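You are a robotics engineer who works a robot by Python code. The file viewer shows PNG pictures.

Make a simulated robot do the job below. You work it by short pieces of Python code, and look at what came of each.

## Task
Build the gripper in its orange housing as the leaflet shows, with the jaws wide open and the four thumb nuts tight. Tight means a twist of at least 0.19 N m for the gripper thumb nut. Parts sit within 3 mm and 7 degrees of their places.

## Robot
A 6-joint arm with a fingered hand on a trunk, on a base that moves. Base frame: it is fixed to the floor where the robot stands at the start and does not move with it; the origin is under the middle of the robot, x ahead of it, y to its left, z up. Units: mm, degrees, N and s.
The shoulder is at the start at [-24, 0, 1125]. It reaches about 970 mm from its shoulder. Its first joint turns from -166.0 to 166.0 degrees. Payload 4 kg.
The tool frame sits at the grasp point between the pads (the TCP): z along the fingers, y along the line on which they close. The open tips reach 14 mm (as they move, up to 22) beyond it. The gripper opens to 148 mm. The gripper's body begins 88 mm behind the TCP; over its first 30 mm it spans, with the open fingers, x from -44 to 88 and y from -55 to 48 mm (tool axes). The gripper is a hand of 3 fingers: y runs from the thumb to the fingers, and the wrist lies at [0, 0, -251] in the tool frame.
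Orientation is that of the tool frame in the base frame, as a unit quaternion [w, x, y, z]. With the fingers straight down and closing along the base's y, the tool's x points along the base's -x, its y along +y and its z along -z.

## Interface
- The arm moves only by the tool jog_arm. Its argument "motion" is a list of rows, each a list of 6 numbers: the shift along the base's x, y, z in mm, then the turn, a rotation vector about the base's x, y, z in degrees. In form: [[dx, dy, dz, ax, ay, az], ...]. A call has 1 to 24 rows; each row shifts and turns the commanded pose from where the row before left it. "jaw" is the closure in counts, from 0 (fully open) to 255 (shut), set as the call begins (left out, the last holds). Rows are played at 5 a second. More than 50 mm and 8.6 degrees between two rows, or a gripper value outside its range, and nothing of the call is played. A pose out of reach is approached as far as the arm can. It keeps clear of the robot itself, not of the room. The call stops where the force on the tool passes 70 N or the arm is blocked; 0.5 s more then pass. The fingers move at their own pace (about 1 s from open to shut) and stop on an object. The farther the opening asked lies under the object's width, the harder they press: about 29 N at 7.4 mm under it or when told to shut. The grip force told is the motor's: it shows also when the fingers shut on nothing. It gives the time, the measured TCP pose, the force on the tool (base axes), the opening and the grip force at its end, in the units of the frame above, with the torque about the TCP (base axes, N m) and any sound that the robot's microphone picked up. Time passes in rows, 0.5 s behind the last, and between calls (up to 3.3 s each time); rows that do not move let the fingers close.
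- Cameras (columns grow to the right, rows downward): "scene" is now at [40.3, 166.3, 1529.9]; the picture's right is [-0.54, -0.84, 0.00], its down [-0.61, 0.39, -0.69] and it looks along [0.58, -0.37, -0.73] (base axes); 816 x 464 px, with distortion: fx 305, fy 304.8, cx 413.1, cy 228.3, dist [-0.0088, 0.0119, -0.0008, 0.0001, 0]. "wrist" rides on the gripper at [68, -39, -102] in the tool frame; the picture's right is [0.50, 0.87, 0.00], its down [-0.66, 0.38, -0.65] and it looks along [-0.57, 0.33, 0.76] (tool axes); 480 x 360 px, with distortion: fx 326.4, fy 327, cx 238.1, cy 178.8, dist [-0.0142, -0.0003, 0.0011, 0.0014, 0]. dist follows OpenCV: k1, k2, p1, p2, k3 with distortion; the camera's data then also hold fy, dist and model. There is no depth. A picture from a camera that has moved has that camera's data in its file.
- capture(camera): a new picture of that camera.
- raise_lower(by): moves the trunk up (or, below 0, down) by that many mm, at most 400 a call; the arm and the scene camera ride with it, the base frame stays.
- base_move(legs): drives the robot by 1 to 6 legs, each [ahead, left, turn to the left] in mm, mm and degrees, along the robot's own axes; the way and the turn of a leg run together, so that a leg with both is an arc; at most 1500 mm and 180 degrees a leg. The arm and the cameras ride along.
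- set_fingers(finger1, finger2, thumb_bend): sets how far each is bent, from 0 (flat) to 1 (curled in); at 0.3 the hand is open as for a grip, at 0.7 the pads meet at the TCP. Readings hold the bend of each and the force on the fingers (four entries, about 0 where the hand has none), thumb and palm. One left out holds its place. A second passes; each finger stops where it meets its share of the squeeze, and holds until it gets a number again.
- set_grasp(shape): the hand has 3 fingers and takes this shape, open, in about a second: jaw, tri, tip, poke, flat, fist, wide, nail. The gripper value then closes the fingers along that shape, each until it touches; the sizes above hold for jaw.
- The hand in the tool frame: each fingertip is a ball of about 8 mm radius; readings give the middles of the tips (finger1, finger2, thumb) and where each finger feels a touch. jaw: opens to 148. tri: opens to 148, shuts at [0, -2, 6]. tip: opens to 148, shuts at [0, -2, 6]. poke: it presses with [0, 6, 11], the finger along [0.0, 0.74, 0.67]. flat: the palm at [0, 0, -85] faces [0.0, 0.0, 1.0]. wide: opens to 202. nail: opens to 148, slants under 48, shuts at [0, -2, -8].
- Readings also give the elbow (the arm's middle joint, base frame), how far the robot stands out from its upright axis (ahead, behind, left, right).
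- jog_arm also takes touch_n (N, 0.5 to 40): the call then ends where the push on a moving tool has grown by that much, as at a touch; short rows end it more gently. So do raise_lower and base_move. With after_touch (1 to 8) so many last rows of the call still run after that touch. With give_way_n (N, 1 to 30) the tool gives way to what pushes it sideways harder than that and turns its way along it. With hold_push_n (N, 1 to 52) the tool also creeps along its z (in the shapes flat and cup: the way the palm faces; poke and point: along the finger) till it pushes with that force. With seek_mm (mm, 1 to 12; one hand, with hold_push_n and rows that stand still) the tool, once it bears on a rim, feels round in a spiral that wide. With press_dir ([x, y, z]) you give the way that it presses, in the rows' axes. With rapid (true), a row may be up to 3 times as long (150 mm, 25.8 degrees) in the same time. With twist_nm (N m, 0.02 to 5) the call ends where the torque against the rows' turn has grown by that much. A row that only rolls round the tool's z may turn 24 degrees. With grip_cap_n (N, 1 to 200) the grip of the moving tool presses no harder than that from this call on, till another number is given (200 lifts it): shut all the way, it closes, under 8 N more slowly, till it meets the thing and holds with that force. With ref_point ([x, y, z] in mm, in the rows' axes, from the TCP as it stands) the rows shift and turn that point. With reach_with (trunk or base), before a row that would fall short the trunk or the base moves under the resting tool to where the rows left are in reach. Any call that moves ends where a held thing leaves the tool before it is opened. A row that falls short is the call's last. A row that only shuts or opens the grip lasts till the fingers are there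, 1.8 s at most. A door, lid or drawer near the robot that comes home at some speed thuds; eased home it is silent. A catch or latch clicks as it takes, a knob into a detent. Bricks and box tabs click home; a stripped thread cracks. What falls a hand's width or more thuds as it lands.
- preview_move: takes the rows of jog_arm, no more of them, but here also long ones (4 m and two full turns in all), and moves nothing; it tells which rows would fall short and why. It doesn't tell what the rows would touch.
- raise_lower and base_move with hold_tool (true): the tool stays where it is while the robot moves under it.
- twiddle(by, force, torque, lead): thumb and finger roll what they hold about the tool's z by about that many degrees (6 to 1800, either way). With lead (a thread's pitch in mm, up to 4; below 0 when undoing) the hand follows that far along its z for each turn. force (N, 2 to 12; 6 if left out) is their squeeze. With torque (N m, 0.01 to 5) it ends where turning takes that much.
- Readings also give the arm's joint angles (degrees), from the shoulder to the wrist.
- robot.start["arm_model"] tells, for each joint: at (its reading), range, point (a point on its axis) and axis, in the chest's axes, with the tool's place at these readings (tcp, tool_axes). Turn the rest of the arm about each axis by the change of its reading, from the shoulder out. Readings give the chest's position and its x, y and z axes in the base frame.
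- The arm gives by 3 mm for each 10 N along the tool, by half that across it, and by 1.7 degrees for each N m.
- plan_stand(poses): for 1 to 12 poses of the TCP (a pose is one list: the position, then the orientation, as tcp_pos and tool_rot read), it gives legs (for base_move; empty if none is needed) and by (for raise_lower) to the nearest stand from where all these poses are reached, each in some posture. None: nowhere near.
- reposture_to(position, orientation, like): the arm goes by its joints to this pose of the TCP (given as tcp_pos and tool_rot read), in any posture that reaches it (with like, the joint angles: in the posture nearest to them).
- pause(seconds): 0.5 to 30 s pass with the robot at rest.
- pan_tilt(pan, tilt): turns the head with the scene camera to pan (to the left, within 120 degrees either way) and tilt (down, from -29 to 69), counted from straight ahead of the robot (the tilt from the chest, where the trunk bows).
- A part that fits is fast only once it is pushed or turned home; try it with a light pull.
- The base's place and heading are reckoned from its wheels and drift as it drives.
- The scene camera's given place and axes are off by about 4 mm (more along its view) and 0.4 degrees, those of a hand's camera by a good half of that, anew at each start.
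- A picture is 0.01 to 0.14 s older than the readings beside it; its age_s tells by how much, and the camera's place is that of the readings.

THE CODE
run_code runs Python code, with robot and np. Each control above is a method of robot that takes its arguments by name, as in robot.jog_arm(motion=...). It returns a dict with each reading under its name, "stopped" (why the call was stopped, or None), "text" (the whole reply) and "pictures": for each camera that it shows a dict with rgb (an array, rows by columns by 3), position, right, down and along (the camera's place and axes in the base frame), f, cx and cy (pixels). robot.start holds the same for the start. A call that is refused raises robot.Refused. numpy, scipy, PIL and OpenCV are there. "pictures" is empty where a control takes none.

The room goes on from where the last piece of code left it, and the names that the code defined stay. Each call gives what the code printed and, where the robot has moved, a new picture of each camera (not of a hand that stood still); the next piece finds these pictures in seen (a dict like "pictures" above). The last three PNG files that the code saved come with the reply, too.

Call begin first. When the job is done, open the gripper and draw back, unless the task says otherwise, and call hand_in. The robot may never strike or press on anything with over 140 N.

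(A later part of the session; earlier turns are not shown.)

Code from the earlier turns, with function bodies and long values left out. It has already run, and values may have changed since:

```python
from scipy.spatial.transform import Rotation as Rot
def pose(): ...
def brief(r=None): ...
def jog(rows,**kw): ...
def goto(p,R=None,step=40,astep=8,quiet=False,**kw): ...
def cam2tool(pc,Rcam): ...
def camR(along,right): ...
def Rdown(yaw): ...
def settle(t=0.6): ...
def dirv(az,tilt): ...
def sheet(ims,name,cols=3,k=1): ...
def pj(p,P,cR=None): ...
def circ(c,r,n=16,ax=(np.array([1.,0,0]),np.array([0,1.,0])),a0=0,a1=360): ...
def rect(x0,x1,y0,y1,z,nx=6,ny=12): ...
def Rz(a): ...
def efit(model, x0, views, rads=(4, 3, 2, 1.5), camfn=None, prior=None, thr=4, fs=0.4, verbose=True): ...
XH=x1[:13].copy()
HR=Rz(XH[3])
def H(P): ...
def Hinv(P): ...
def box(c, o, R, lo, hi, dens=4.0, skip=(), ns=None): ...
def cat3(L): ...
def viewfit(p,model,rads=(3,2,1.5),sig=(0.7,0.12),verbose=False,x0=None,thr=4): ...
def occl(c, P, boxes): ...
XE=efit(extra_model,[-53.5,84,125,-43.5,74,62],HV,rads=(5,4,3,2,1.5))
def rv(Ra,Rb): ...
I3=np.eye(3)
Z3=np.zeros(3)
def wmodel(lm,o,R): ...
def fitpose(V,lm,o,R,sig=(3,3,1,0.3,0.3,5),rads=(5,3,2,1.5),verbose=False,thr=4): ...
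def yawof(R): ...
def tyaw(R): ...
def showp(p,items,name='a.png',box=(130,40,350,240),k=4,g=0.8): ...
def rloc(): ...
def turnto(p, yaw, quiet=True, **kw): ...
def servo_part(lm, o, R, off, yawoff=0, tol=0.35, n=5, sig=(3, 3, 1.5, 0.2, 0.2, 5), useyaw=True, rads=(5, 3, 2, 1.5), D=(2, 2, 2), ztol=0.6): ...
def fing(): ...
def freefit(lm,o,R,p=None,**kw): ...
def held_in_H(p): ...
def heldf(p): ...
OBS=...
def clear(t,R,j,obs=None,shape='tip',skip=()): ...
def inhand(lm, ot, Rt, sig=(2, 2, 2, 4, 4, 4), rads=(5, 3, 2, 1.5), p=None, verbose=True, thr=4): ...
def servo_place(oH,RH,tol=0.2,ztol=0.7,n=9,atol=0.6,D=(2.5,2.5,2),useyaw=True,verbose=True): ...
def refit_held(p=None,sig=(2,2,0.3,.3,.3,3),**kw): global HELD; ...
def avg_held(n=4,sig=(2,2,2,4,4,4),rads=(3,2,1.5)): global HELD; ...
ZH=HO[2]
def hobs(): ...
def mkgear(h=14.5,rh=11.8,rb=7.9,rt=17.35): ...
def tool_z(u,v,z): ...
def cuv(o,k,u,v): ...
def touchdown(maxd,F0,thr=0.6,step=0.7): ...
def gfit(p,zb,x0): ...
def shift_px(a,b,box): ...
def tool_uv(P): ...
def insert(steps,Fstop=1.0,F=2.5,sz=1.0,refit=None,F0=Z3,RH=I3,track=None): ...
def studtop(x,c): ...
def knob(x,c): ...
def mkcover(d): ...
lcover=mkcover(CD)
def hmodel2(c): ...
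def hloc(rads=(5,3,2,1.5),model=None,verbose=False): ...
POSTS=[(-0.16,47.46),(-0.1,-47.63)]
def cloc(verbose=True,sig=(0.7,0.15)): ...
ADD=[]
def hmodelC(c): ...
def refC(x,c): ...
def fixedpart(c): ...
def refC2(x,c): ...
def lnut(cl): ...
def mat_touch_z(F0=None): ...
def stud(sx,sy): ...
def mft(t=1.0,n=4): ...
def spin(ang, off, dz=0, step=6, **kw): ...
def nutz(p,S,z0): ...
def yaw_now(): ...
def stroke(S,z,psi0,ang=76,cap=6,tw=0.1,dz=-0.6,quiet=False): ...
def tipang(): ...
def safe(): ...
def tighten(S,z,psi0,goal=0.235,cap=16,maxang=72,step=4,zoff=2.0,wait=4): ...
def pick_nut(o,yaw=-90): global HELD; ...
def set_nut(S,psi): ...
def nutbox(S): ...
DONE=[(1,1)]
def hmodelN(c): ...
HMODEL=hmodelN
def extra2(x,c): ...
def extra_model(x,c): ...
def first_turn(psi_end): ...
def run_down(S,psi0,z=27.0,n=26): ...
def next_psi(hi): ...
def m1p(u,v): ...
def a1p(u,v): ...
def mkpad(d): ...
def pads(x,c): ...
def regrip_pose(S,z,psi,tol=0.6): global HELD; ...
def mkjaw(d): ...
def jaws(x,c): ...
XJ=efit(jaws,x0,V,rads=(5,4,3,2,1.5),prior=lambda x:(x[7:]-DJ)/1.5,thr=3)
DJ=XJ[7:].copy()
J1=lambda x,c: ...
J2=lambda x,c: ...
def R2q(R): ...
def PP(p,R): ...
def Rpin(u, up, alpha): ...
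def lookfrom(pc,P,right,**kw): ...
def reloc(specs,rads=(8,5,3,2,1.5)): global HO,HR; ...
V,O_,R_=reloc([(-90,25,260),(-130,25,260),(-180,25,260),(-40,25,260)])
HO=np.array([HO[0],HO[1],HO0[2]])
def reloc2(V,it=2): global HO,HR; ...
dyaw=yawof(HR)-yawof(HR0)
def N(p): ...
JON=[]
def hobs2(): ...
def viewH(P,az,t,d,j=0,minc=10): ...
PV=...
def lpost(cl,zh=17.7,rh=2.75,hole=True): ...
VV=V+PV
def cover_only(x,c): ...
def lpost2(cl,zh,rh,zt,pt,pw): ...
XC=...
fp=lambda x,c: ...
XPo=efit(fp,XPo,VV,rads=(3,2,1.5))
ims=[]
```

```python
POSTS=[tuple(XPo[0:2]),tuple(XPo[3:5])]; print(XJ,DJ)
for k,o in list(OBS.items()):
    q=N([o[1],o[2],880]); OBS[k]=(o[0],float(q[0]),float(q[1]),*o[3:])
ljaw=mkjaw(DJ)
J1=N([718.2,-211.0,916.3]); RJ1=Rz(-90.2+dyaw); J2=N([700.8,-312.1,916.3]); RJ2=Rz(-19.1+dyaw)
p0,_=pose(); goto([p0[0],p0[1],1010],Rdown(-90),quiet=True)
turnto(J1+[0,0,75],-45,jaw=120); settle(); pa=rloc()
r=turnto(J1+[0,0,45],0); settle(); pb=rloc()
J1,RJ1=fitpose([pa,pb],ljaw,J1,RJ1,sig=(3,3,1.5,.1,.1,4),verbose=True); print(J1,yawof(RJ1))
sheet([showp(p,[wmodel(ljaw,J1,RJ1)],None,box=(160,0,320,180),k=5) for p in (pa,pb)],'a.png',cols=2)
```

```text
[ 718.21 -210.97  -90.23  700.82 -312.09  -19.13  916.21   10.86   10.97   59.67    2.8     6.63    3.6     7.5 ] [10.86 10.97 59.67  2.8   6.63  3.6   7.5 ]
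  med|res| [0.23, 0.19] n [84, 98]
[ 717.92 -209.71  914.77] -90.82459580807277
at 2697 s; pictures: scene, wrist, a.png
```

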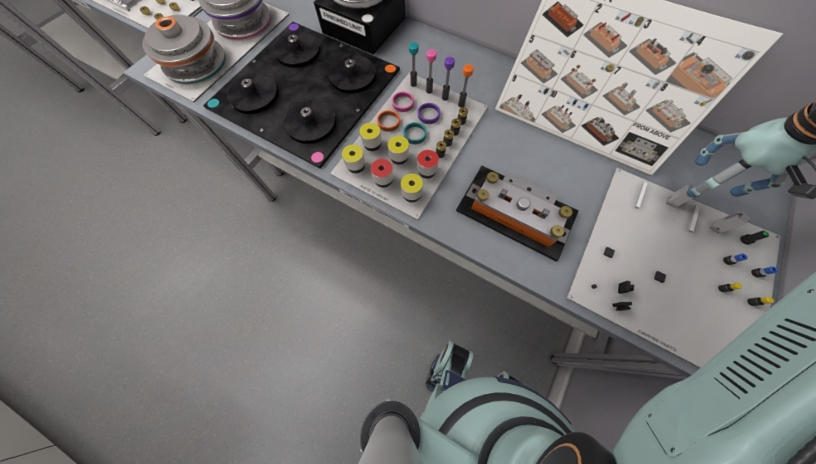

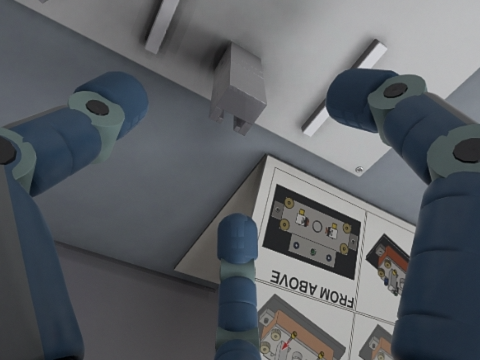

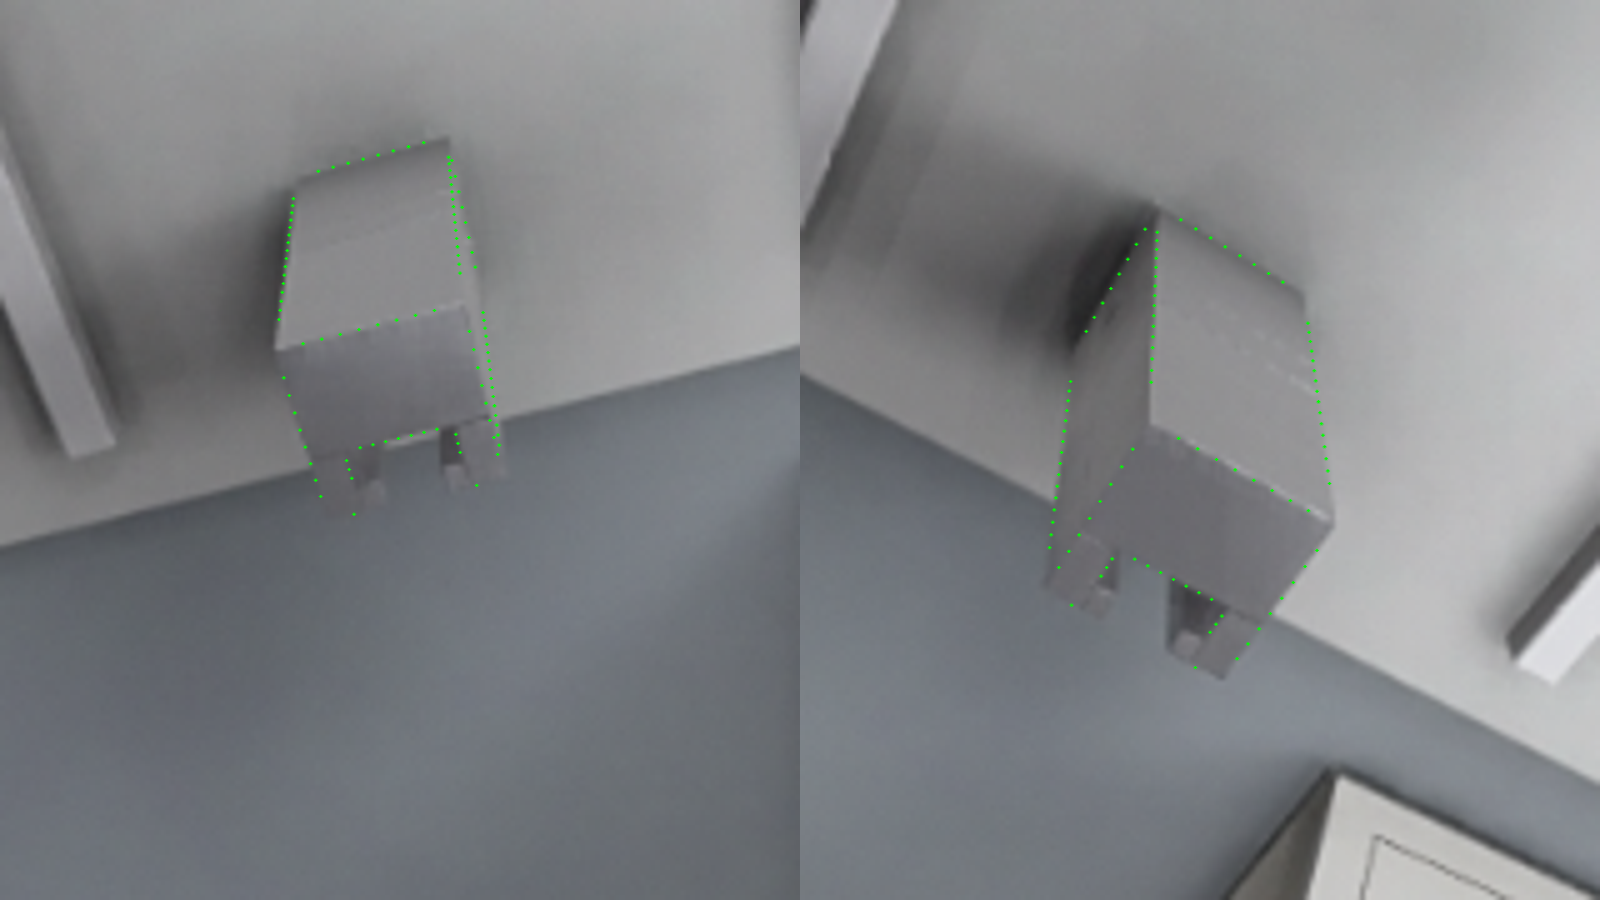

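```python
OFFJ=np.array([-0.3,-2.6,-10.])
jog([[0]*6]*3,jaw=165); Rg=Rdown(yawof(RJ1)+90)
r=goto(J1-Rg@OFFJ+[0,0,30],Rg,step=15,touch_n=4); settle()
p,J1,RJ1=freefit(ljaw,J1,RJ1)
r=goto(J1-Rg@OFFJ,Rg,step=5,touch_n=3); settle()
p,J1,RJ1=servo_part(ljaw,J1,RJ1,OFFJ,yawoff=90,rads=(3,2,1.5))
showp(p,[wmodel(ljaw,J1,RJ1)],box=(120,40,360,280),k=4)
```

```text
t 2700.2 p [ 717.7 -206.4  933.8] z [0.004, -0.002, -1.0] y [0.016, 1.0, -0.002] F [0.8, 0.0, -0.1] T [0.0, 0.04, 0.01] op 53.6 gf 0.1 stop None
 free [ 716.32 -209.62  915.22] -90.4 in tool [-0.01 -3.28 17.5 ] tcp [ 717.6 -206.3  934. ] [ 716.29 -206.34  932.72]
t 2702.5 p [ 716.4 -206.6  903.8] z [0.0, 0.008, -1.0] y [0.014, 1.0, 0.008] F [0.8, -0.2, -0.2] T [0.0, 0.01, 0.02] op 53.6 gf 0.1 stop None
 servo [ 716.85 -210.18  918.44] -90.0 d [-0.06 -1.61  3.81] a [-0.58  0.    0.98]
 servo [ 717.28 -208.74  915.46] -90.6 d [ 2.01  0.64 -2.09] a [ 0.    0.   -0.64]
 servo [ 718.96 -208.66  915.17] -90.9 d [ 0.05  2.32 -0.81] a [ 0.    0.   -0.46]
 servo [ 717.97 -208.68  915.68] -90.6 d [-0.38 -1.93  0.5 ] a [0. 0. 0.]
 servo [ 717.78 -208.96  916.17] -90.5 d [-0.13 -0.08  0.44] a [0.   0.   0.43]
at 2709 s; pictures: scene, wrist, a.png
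```

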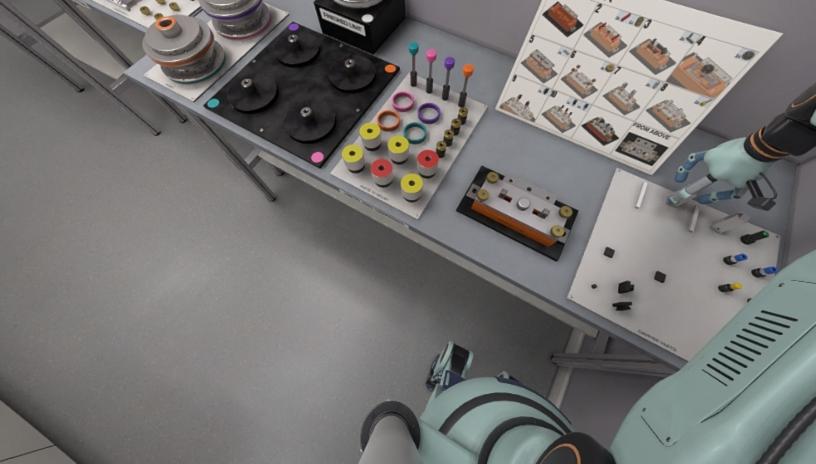

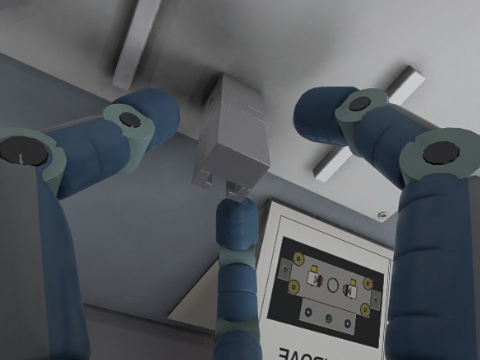

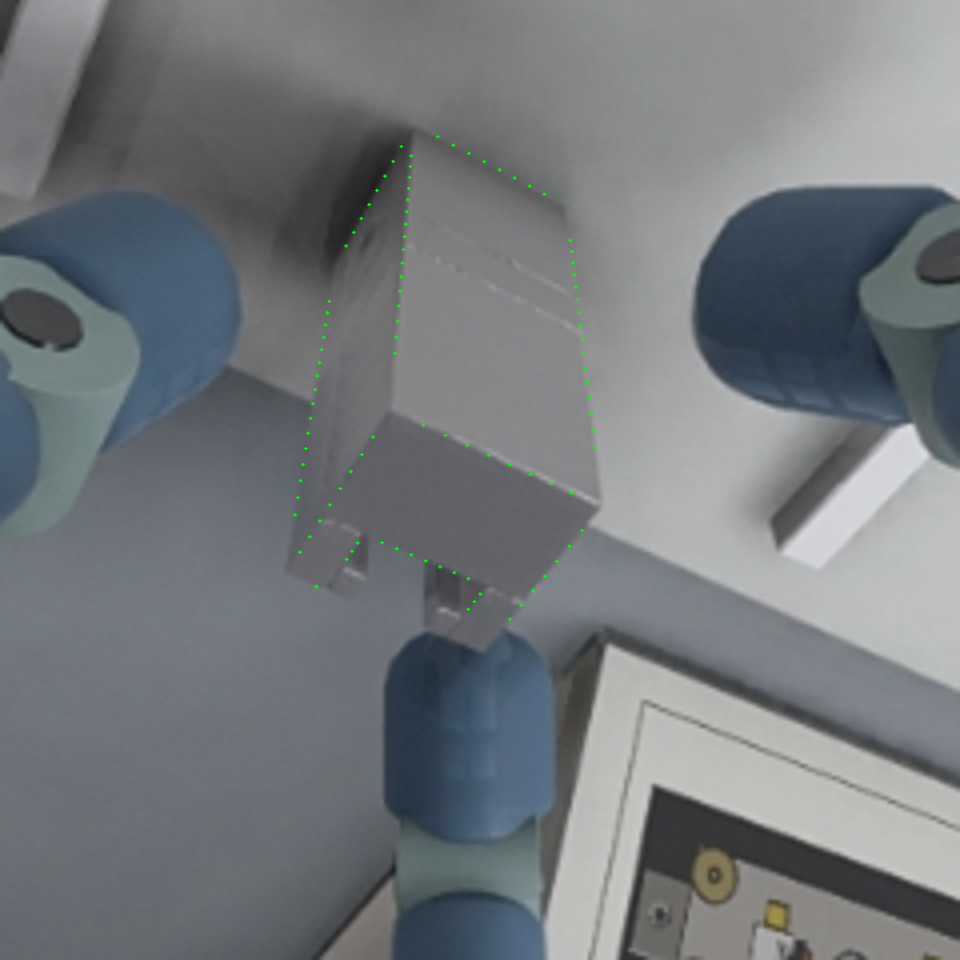

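```python
p_first=p
for i in range(5):
    settle(0.7); q=rloc(); o,R=fitpose(q,ljaw,J1,RJ1,sig=(3,3,1.5,.2,.2,5),rads=(3,2,1.5)); print((o-q['t'])@q['R'],round(yawof(R)-tyaw(q['R']),1),q['t'],q['tcp'],shift_px(p_first,q,(200,120,270,175)))
```

```text
[ -0.28  -2.64 -10.37] -89.6 [ 717.5  -206.32  905.72] [ 717.2 -205.9  906.2] (array([-0.1 ,  0.07]), 1.0)
[ -0.31  -2.62 -10.33] -89.6 [ 717.5  -206.33  905.72] [ 717.2 -205.9  906.2] (array([-0.09,  0.07]), 1.0)
[ -0.28  -2.63 -10.36] -89.6 [ 717.5  -206.32  905.72] [ 717.2 -205.9  906.2] (array([-0.07,  0.04]), 1.0)
[ -0.28  -2.63 -10.35] -89.6 [ 717.5  -206.32  905.72] [ 717.2 -205.9  906.2] (array([-0.06,  0.04]), 1.0)
[ -0.29  -2.61 -10.31] -89.6 [ 717.5  -206.32  905.72] [ 717.2 -205.9  906.2] (array([-0.05,  0.03]), 1.0)
at 2713 s; pictures: scene, wrist
```

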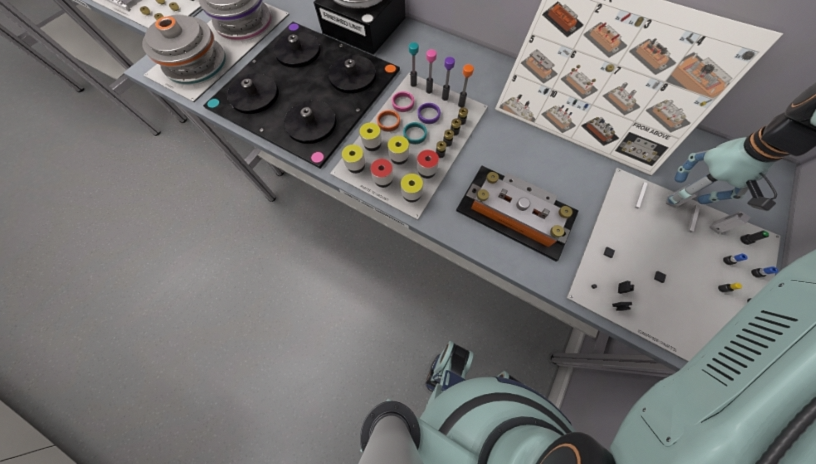

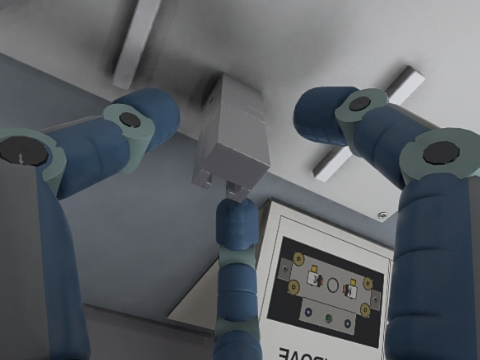

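```python
ot=(o-q['t'])@q['R']; Rt=q['R'].T@R; F0,T0=mft(n=6); p_before=q
jog([[0]*6]*3,jaw=196); jog([[0]*6]*5,jaw=255,grip_cap_n=5); settle(2.0); F,T_=mft(); print(F-F0,T_-T0); fing(); print(tipang())
p,ot2,Rt2,f=inhand(ljaw,ot,Rt,sig=(2,2,0.3,3,3,4),rads=(4,3,2,1.5))
showp(p,[f],box=(120,40,360,280),k=4)
```

```text
[ 0.06 -0.01  0.01] [ 0.   -0.01  0.02]
   op 23.0 gf 3.9 ff [4.2, 4.4, 0.0, 0.0, 0.8, 0.0] tips [[17.9, 10.0, 5.6], [-17.6, 8.5, 6.2], [0.1, -18.1, 6.4]] touch [[10.9, 10.7, 6.1], [-10.5, 10.0, 5.4], [-0.3, -11.3, 6.6]]
(array([-1.,  4.,  0.]), array([20.5, 19.5, 18.1]), array([5.6, 6.2, 6.4]))
  med|res| [0.2] n [37]
 in hand [ -0.62  -3.79 -10.48] rot vs before [0.49 1.81 0.89] part z in tool [-0.036, 0.009, -0.999]
at 2723 s; pictures: scene, wrist, a.png
```

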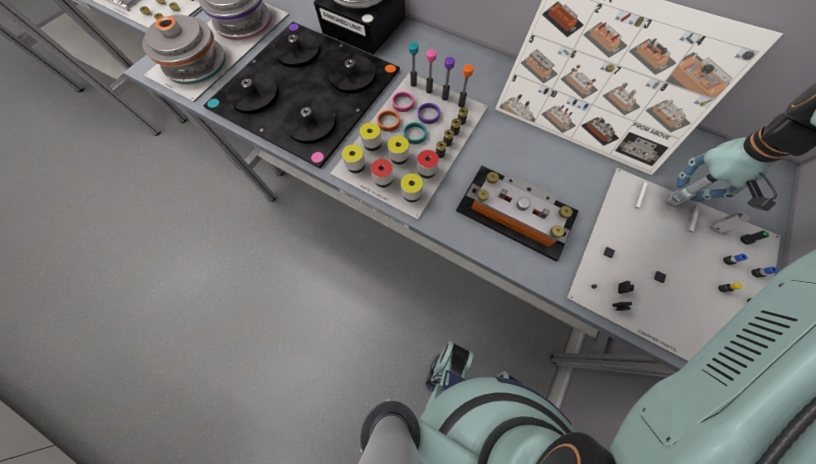

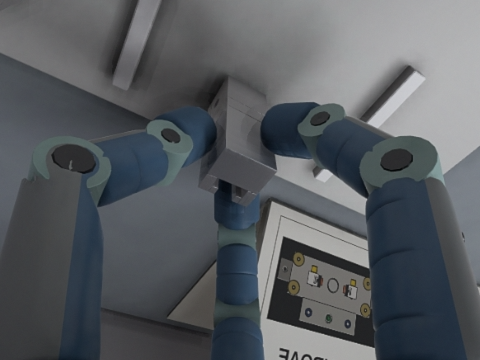

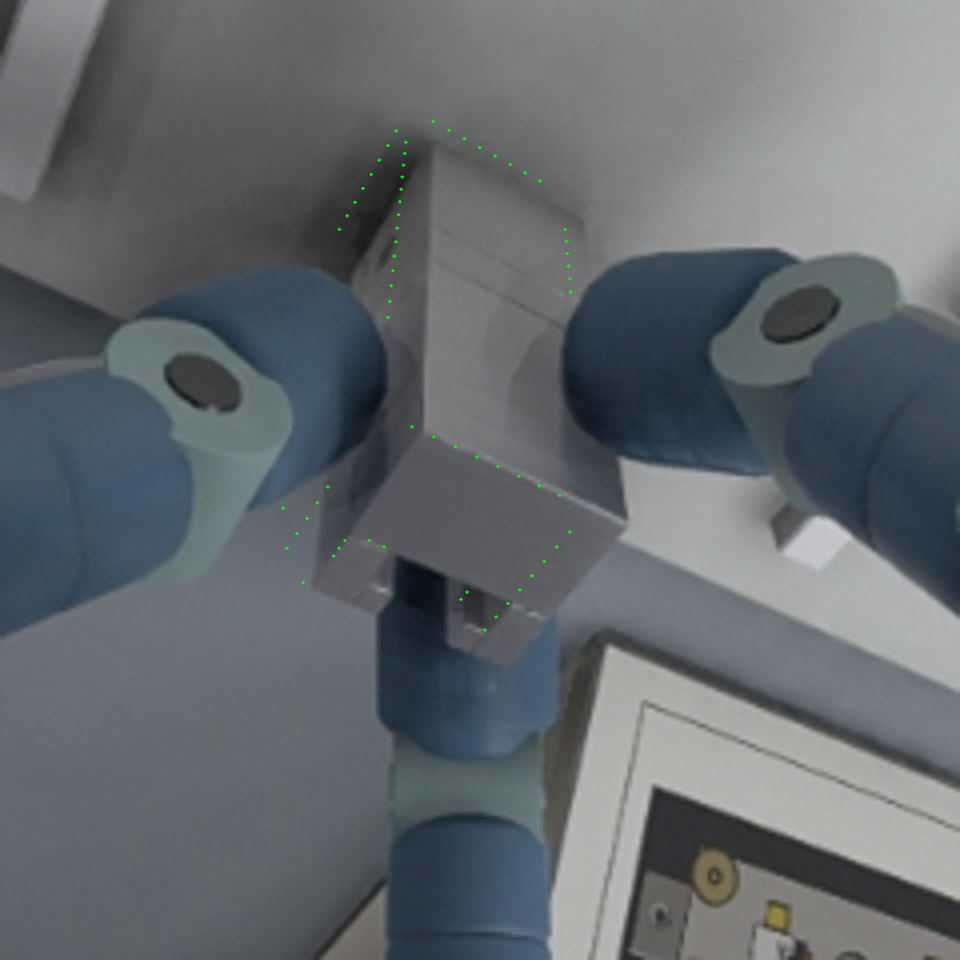

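```python
for i in range(3): settle(2); fing()
p,ot2,Rt2,f=inhand(ljaw,np.array([0,0,-10.35]),Rt,sig=(2,2,0.3,3,3,4),rads=(5,3,2,1.5))
showp(p,[f],box=(120,40,360,280),k=4)
```

```text
op 23.0 gf 3.8 ff [4.2, 4.3, 0.1, 0.1, 0.8, 0.1] tips [[17.9, 10.0, 5.6], [-17.6, 8.5, 6.2], [0.1, -18.1, 6.4]] touch [[11.2, 10.0, 5.9], [-11.1, 10.1, 6.1], [0.6, -10.7, 6.3]]
   op 23.0 gf 3.5 ff [4.0, 4.1, 0.0, 0.0, 0.8, 0.0] tips [[17.9, 10.0, 5.6], [-17.6, 8.5, 6.2], [0.1, -18.1, 6.4]] touch [[10.7, 9.8, 6.2], [-11.4, 10.4, 6.0], [0.3, -10.6, 6.3]]
   op 23.0 gf 3.2 ff [3.9, 4.1, 0.1, 0.1, 0.8, 0.1] tips [[17.9, 10.0, 5.6], [-17.6, 8.5, 6.2], [0.1, -18.1, 6.4]] touch [[11.5, 9.8, 6.2], [-10.4, 10.0, 5.2], [0.5, -10.7, 5.7]]
  med|res| [0.16] n [67]
 in hand [ -0.35   0.44 -10.8 ] rot vs before [ 0.43 -0.06  0.55] part z in tool [-0.003, 0.008, -1.0]
at 2729 s; pictures: scene, wrist, a.png
```

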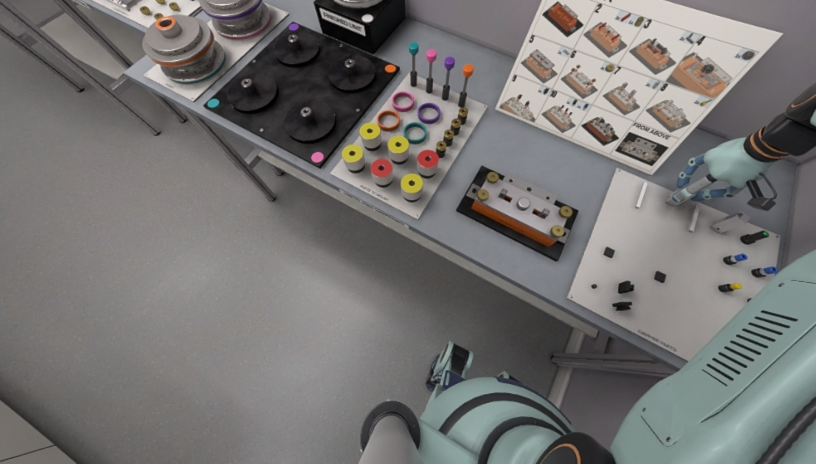

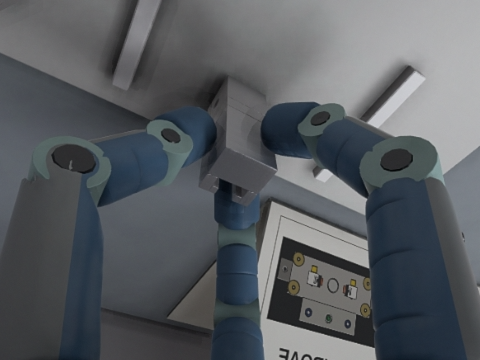

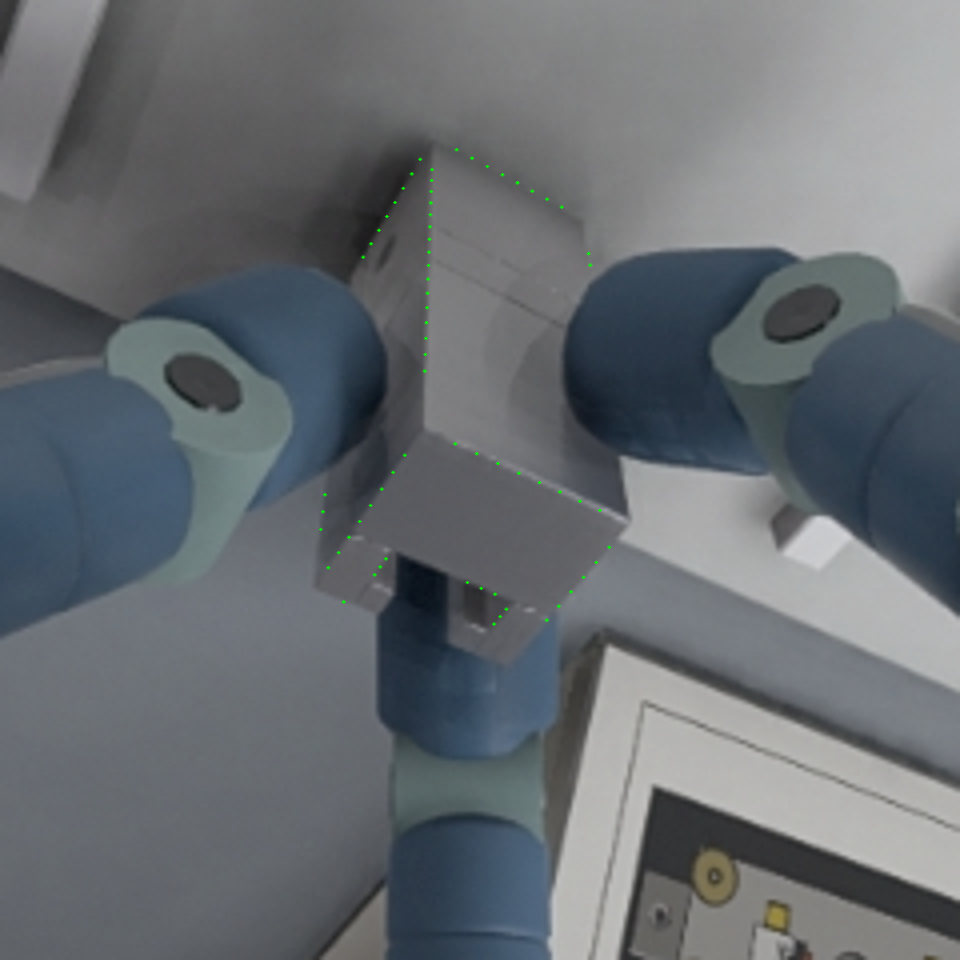

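```python
p_g=p; HELD=(ljaw,ot2,Rt2); HULL=np.array([[a*11,b*11,c] for a in(-1,1) for b in(-1,1) for c in(0,-60)])
jog([[0,0,1,0,0,0]]*5); F,T_=mft(); print(F-F0); fing()
for i in range(3):
    q=rloc(); print(shift_px(p_g,q,(205,150,275,195)),shift_px(p_g,q,(210,70,262,108))); settle(2); fing()
p=refit_held(sig=(2,2,0.3,3,3,4)); showp(p,[heldf(p)],box=(120,40,360,280),k=4)
```

```text
[ 0.19 -0.07 -0.73]
   op 23.0 gf 3.7 ff [4.1, 4.2, 0.1, 0.0, 0.7, 0.0] tips [[17.9, 10.0, 5.6], [-17.6, 8.5, 6.2], [0.1, -18.1, 6.4]] touch [[11.4, 9.2, 6.4], [-11.0, 9.4, 6.0], [0.5, -10.3, 5.9]]
(array([-0.07, -0.07]), 0.97) (array([ 0.32, -2.05]), 0.97)
   op 23.0 gf 3.9 ff [4.0, 4.1, 0.0, 0.0, 0.7, 0.1] tips [[17.9, 10.0, 5.6], [-17.6, 8.5, 6.2], [0.1, -18.1, 6.4]] touch [[11.7, 10.0, 6.2], [-10.7, 9.7, 6.0], [0.2, -10.6, 5.5]]
(array([-0.08, -0.08]), 0.97) (array([ 0.35, -2.03]), 0.97)
   op 23.0 gf 3.4 ff [4.1, 4.0, 0.0, 0.1, 0.7, 0.0] tips [[17.9, 10.0, 5.6], [-17.6, 8.5, 6.2], [0.1, -18.1, 6.4]] touch [[10.3, 11.2, 5.6], [-11.1, 10.3, 6.3], [0.0, -11.1, 6.6]]
(array([-0.07, -0.09]), 0.97) (array([ 0.34, -2.02]), 0.97)
   op 23.0 gf 3.3 ff [4.0, 4.1, 0.1, 0.0, 0.8, 0.0] tips [[17.9, 10.0, 5.6], [-17.6, 8.5, 6.2], [0.1, -18.1, 6.4]] touch [[10.4, 9.8, 6.5], [-11.2, 10.1, 5.5], [-0.6, -12.2, 6.0]]
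  med|res| [0.14] n [69]
 in hand [ -0.15   0.36 -11.  ] rot vs before [-0.07 -0.43  0.11] part z in tool [0.004, 0.007, -1.0]
at 2739 s; pictures: scene, wrist, a.png
```

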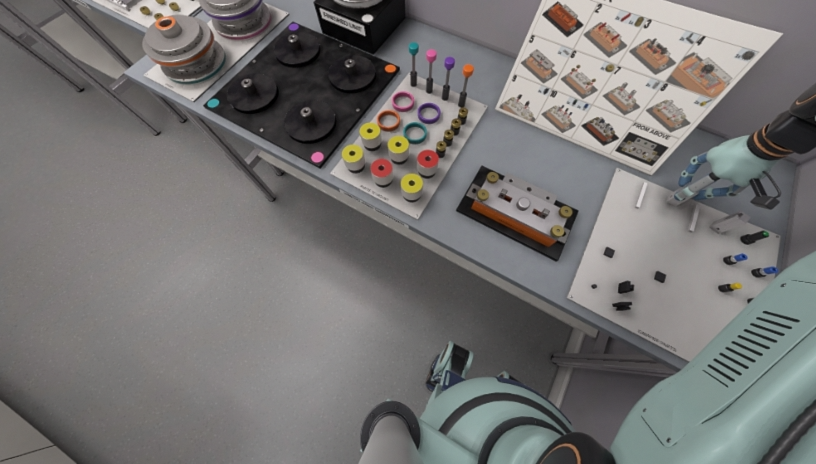

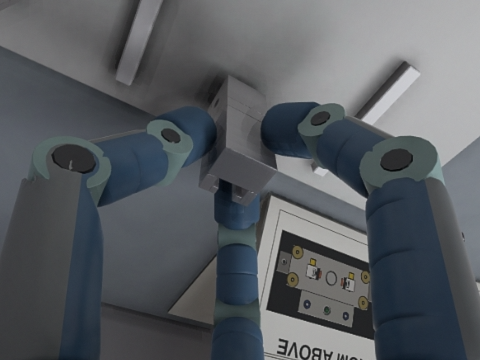

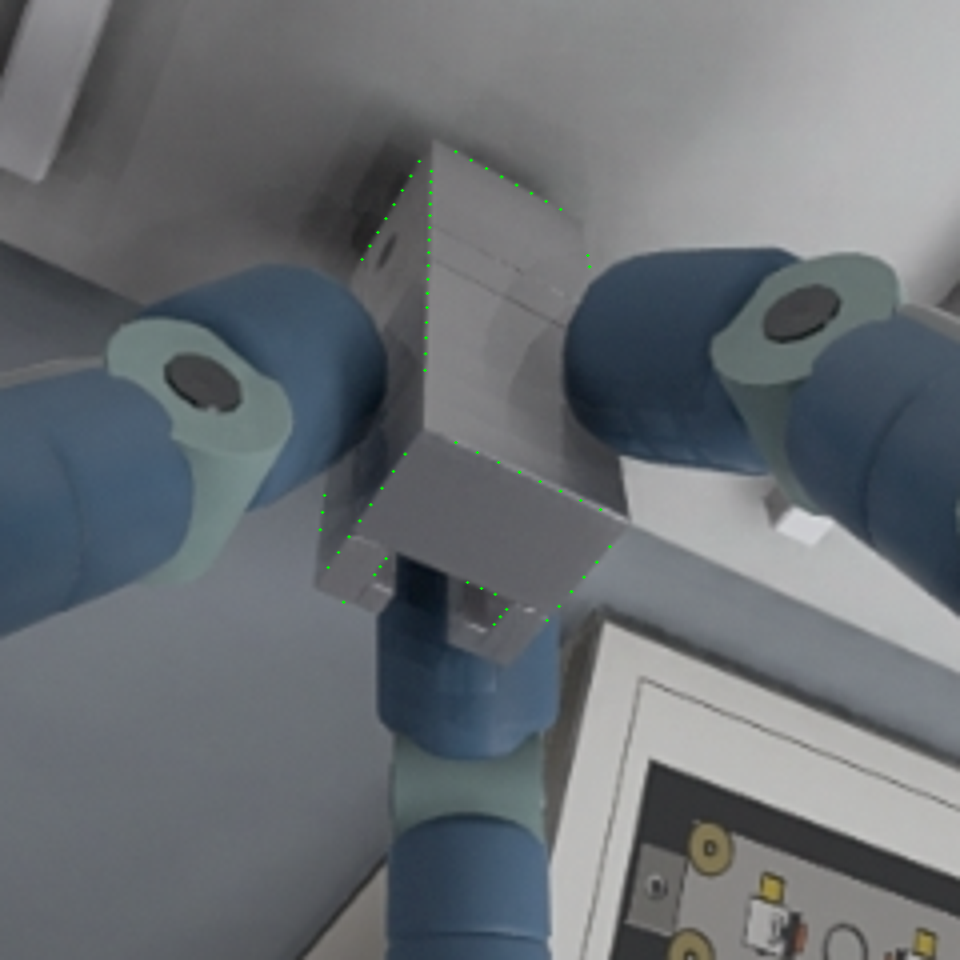

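```python
HELD=(ljaw,np.array([ot2[0],ot2[1],-10.35]),Rt2)
jog([[0,0,8,0,0,0]]*14); brief()
p0,_=pose()
turnto([600,-50,1020],-60,step=25,astep=5); 
RHJ=Rz(180); Rg=HR@RHJ@HELD[2].T; print(tyaw(Rg))
goto(H([POSTS[0][0]-45,POSTS[0][1],105])-Rg@HELD[1],Rg,step=25,astep=5); settle(); fing()
q=rloc(); print(shift_px(p_g,q,(205,150,275,195)))
p=refit_held(sig=(2,2,0.1,1,1,4)); showp(p,[heldf(p)],box=(120,40,360,280),k=4)
```

```text
t 2741.8 p [ 716.9 -207.5 1023.4] z [-0.004, -0.004, -1.0] y [0.014, 1.0, -0.004] F [-0.1, -0.6, -1.4] T [-0.02, 0.0, 0.01] op 22.4 gf 5.0 stop None
-90.12317070124429
t 2747.0 p [455.1 147.7 998.2] z [0.007, -0.004, -1.0] y [1.0, -0.006, 0.007] F [-0.3, 0.8, -0.6] T [-0.01, 0.02, 0.01] op 22.8 gf 4.8 stop None
   op 22.8 gf 4.9 ff [5.3, 5.4, 0.0, 0.0, 0.9, 0.1] tips [[17.4, 10.4, 5.6], [-16.0, 10.0, 6.1], [0.1, -18.1, 6.4]] touch [[10.9, 8.9, 5.3], [-11.3, 10.1, 6.2], [0.3, -10.8, 5.8]]
(array([-0.22,  0.04]), 0.92)
  med|res| [0.17] n [64]
 in hand [ -0.08   0.4  -10.45] rot vs before [-1.05 -0.22 -1.15] part z in tool [0.001, -0.01, -1.0]
at 2748 s; pictures: scene, wrist, a.png
```

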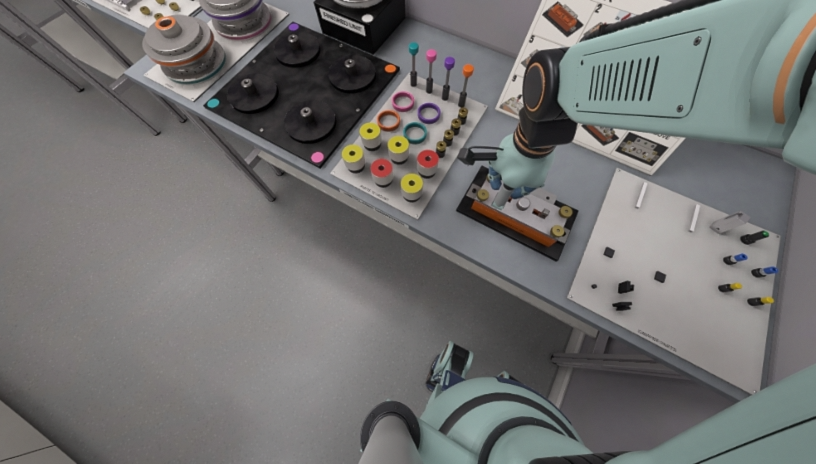

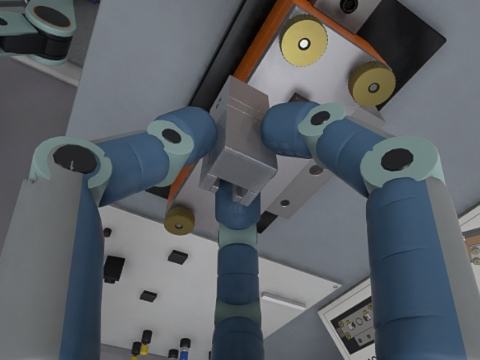

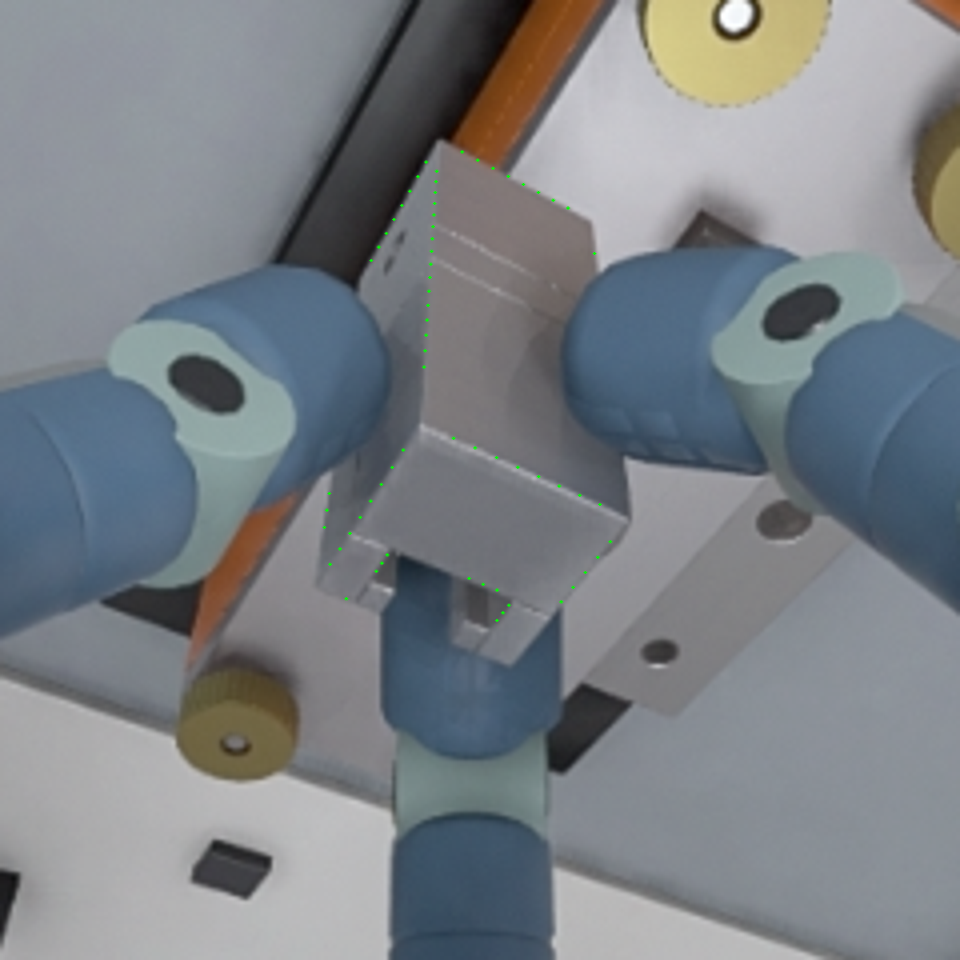

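```python
avg_held(3,sig=(2,2,0.05,1.5,1.5,4)); HJ=DJ[2]
tgt=np.array([POSTS[0][0],POSTS[0][1],29.1+3+HJ]); Rg=HR@RHJ@HELD[2].T
goto(H(tgt+[0,0,10])-Rg@HELD[1],Rg,step=15,quiet=True); settle()
p=servo_place(tgt+[0,0,8],RHJ,tol=0.5,n=3)
goto(pose()[0]-[0,0,8],None,step=4,quiet=True,touch_n=2); settle()
avg_held(2,sig=(2,2,0.05,1.5,1.5,4))
p=servo_place(tgt,RHJ,tol=0.2,D=(2.5,2.5,2))
refit_held(p,sig=(2,2,0.05,1.5,1.5,4)); o,R=held_in_H(p); print(o,rv(R,RHJ),'bottom',o+R@[0,0,-HJ])
showp(p,[heldf(p),HMODEL],box=(60,0,420,280),k=3)
```

```text
held [ -0.04   0.39 -10.51] z [0.001, -0.01, -1.0] x [-0.018, -1.0, 0.01] sd [0.01 0.01 0.02] [0.01 0.   0.02]
 place err [-0.65  0.08 -0.02] ang [0.04 0.02 0.17] [0.63, 0.82, 0.66]
 held [  0.1    0.42 -10.56] z [0.002, -0.004, -1.0] x [-0.014, -1.0, 0.004] sd [0.01 0.   0.02] [0.   0.   0.01]
 place err [0.01 0.1  0.03] ang [ 0.1  -0.33  0.4 ] [0.46, 0.37, 0.48, 0.4, 0.35, 0.63, 0.76, 0.1]
  med|res| [0.17] n [61]
 in hand [  0.1    0.35 -10.59] rot vs before [-0.41  0.1   0.32] part z in tool [0.0, -0.011, -1.0]
[-0.25 47.38 91.76] [-0.01 -0.08 -0.73] bottom [-0.17 47.36 32.1 ]
at 2765 s; pictures: scene, wrist, a.png
```

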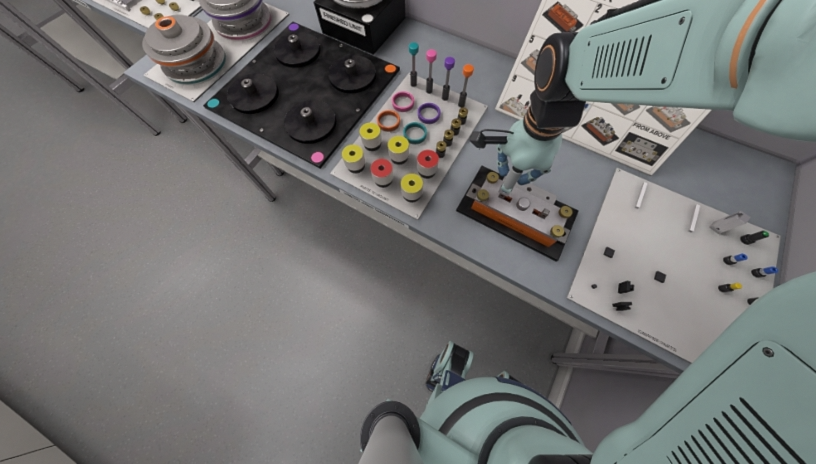

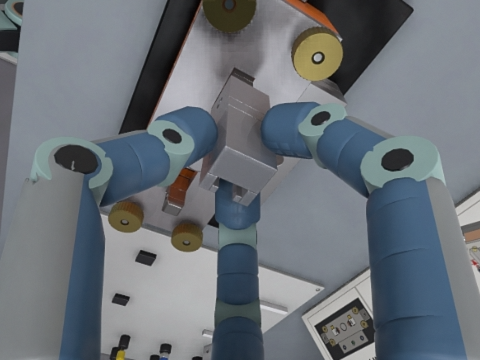

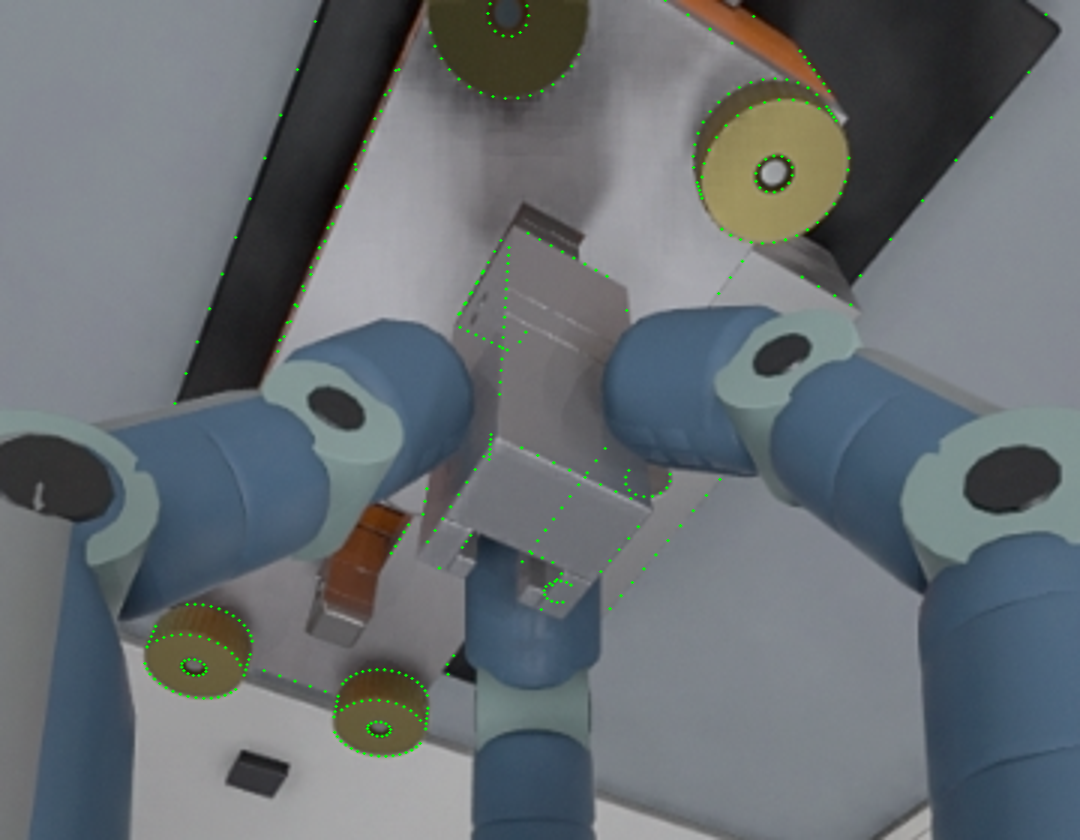

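```python
F0=mft(n=4)[0]; print(F0); pt_=p
p=insert([2,2,2,2,3,3,3],Fstop=0.9,F=2.0,F0=F0,RH=RHJ,refit=(2,2,0.5,1.5,1.5,4),track=(pt_,(205,150,275,195)))
showp(p,[heldf(p)],box=(120,40,360,280),k=4)
```

```text
[-0.   -0.12 -0.57]
  part [-0.32 48.06 91.11] [-0.24 -0.05 -0.38] F [-0.05  0.21  0.14] ff [5.1, 5.3, 1.3] (array([0.89, 0.69]), 0.97)
  part [-0.89 47.96 89.35] [-0.33 -0.06 -0.36] F [ 0.07  0.04 -0.08] ff [5.1, 5.1, 1.2] (array([0.9 , 0.69]), 0.97)
  part [-1.15 48.22 87.6 ] [-0.44 -0.55 -0.45] F [ 0.11  0.   -0.06] ff [5.2, 5.4, 0.9] (array([0.2 , 0.16]), 0.99)
  part [-1.11 48.36 85.01] [-0.68 -0.86 -0.98] F [-0.07  0.38  0.18] ff [5.1, 5.3, 0.8] (array([ 0.57, -0.14]), 0.98)
  part [-0.93 48.38 82.29] [-0.8  -0.77 -0.97] F [-0.07  0.06 -0.21] ff [5.2, 5.2, 0.8] (array([ 0.68, -0.15]), 0.98)
  part [-0.74 48.41 78.74] [-0.88 -0.59 -0.93] F [-0.2   0.12  0.13] ff [5.1, 5.3, 0.8] (array([ 0.83, -0.11]), 0.98)
  part [-0.71 48.47 76.34] [-0.98 -0.51 -0.82] F [-0.08 -0.14  0.01] ff [5.1, 5.4, 0.8] (array([ 0.93, -0.1 ]), 0.97)
at 2779 s; pictures: scene, wrist, a.png
```

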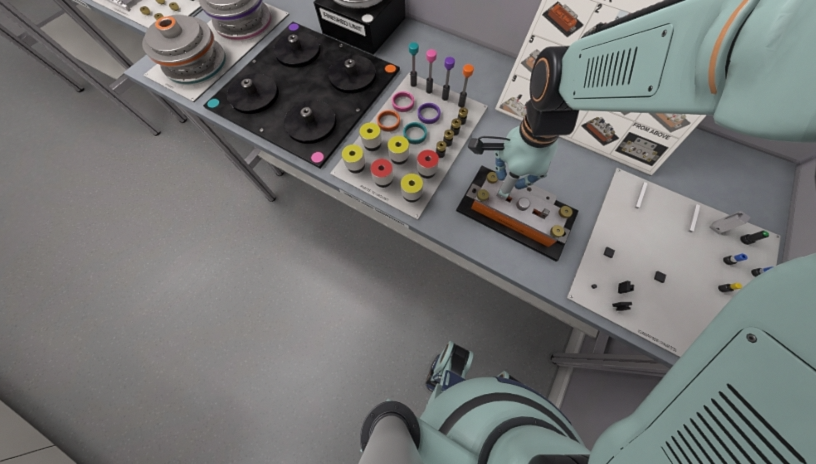

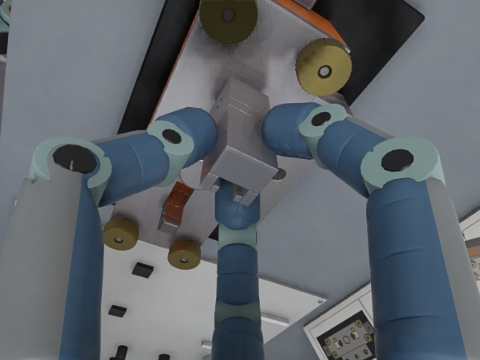

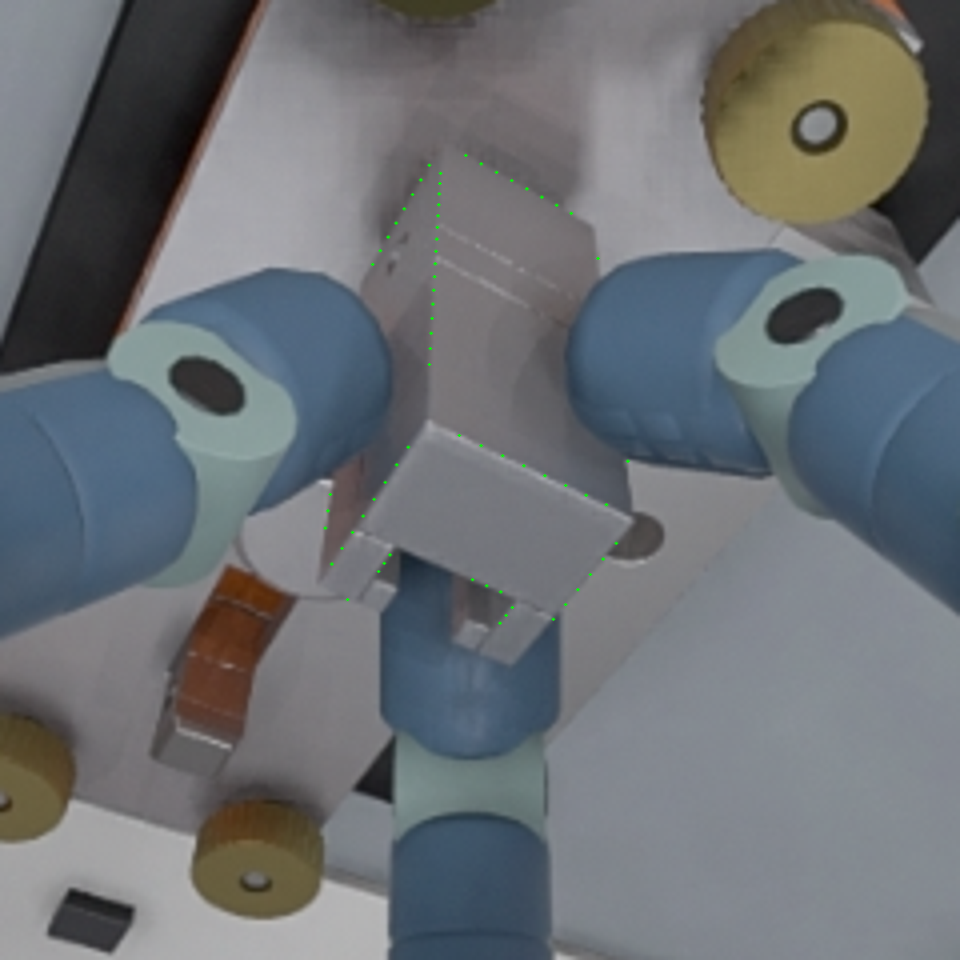

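```python
jog([[0.15,-0.25,-1,0,0,0]]*4,touch_n=2)
p=insert([1,1,1,1,1,1,1],Fstop=1.2,F=2.5,F0=F0,RH=RHJ,refit=(2,2,0.5,1.5,1.5,4),track=(pt_,(205,150,275,195)))
showp(p,[heldf(p)],box=(120,40,360,280),k=4)
```

```text
part [ 0.47 46.79 70.1 ] [-1.01 -0.48 -1.26] F [-0.14  0.52  0.2 ] ff [5.5, 5.1, 0.8] (array([0.45, 0.04]), 0.95)
  part [ 0.44 46.84 70.04] [-0.65 -0.41 -1.18] F [0.   0.39 0.12] ff [5.4, 5.1, 0.8] (array([0.48, 0.01]), 0.94)
  part [ 0.41 46.44 68.21] [-0.93 -0.43 -1.64] F [0.18 0.1  0.04] ff [5.6, 5.4, 1.0] (array([-0.08,  0.8 ]), 0.94)
  part [ 0.88 46.32 67.58] [-1.34 -0.2  -1.15] F [0.11 0.36 1.04] ff [4.5, 3.8, 2.0] (array([0.33, 2.01]), 0.93)
  part [ 0.64 46.64 67.84] [-1.11  0.18 -1.61] F [-0.68  0.46  2.25] ff [5.1, 4.7, 1.7] (array([1.01, 2.76]), 0.93)
at 2788 s; pictures: scene, wrist, a.png
```

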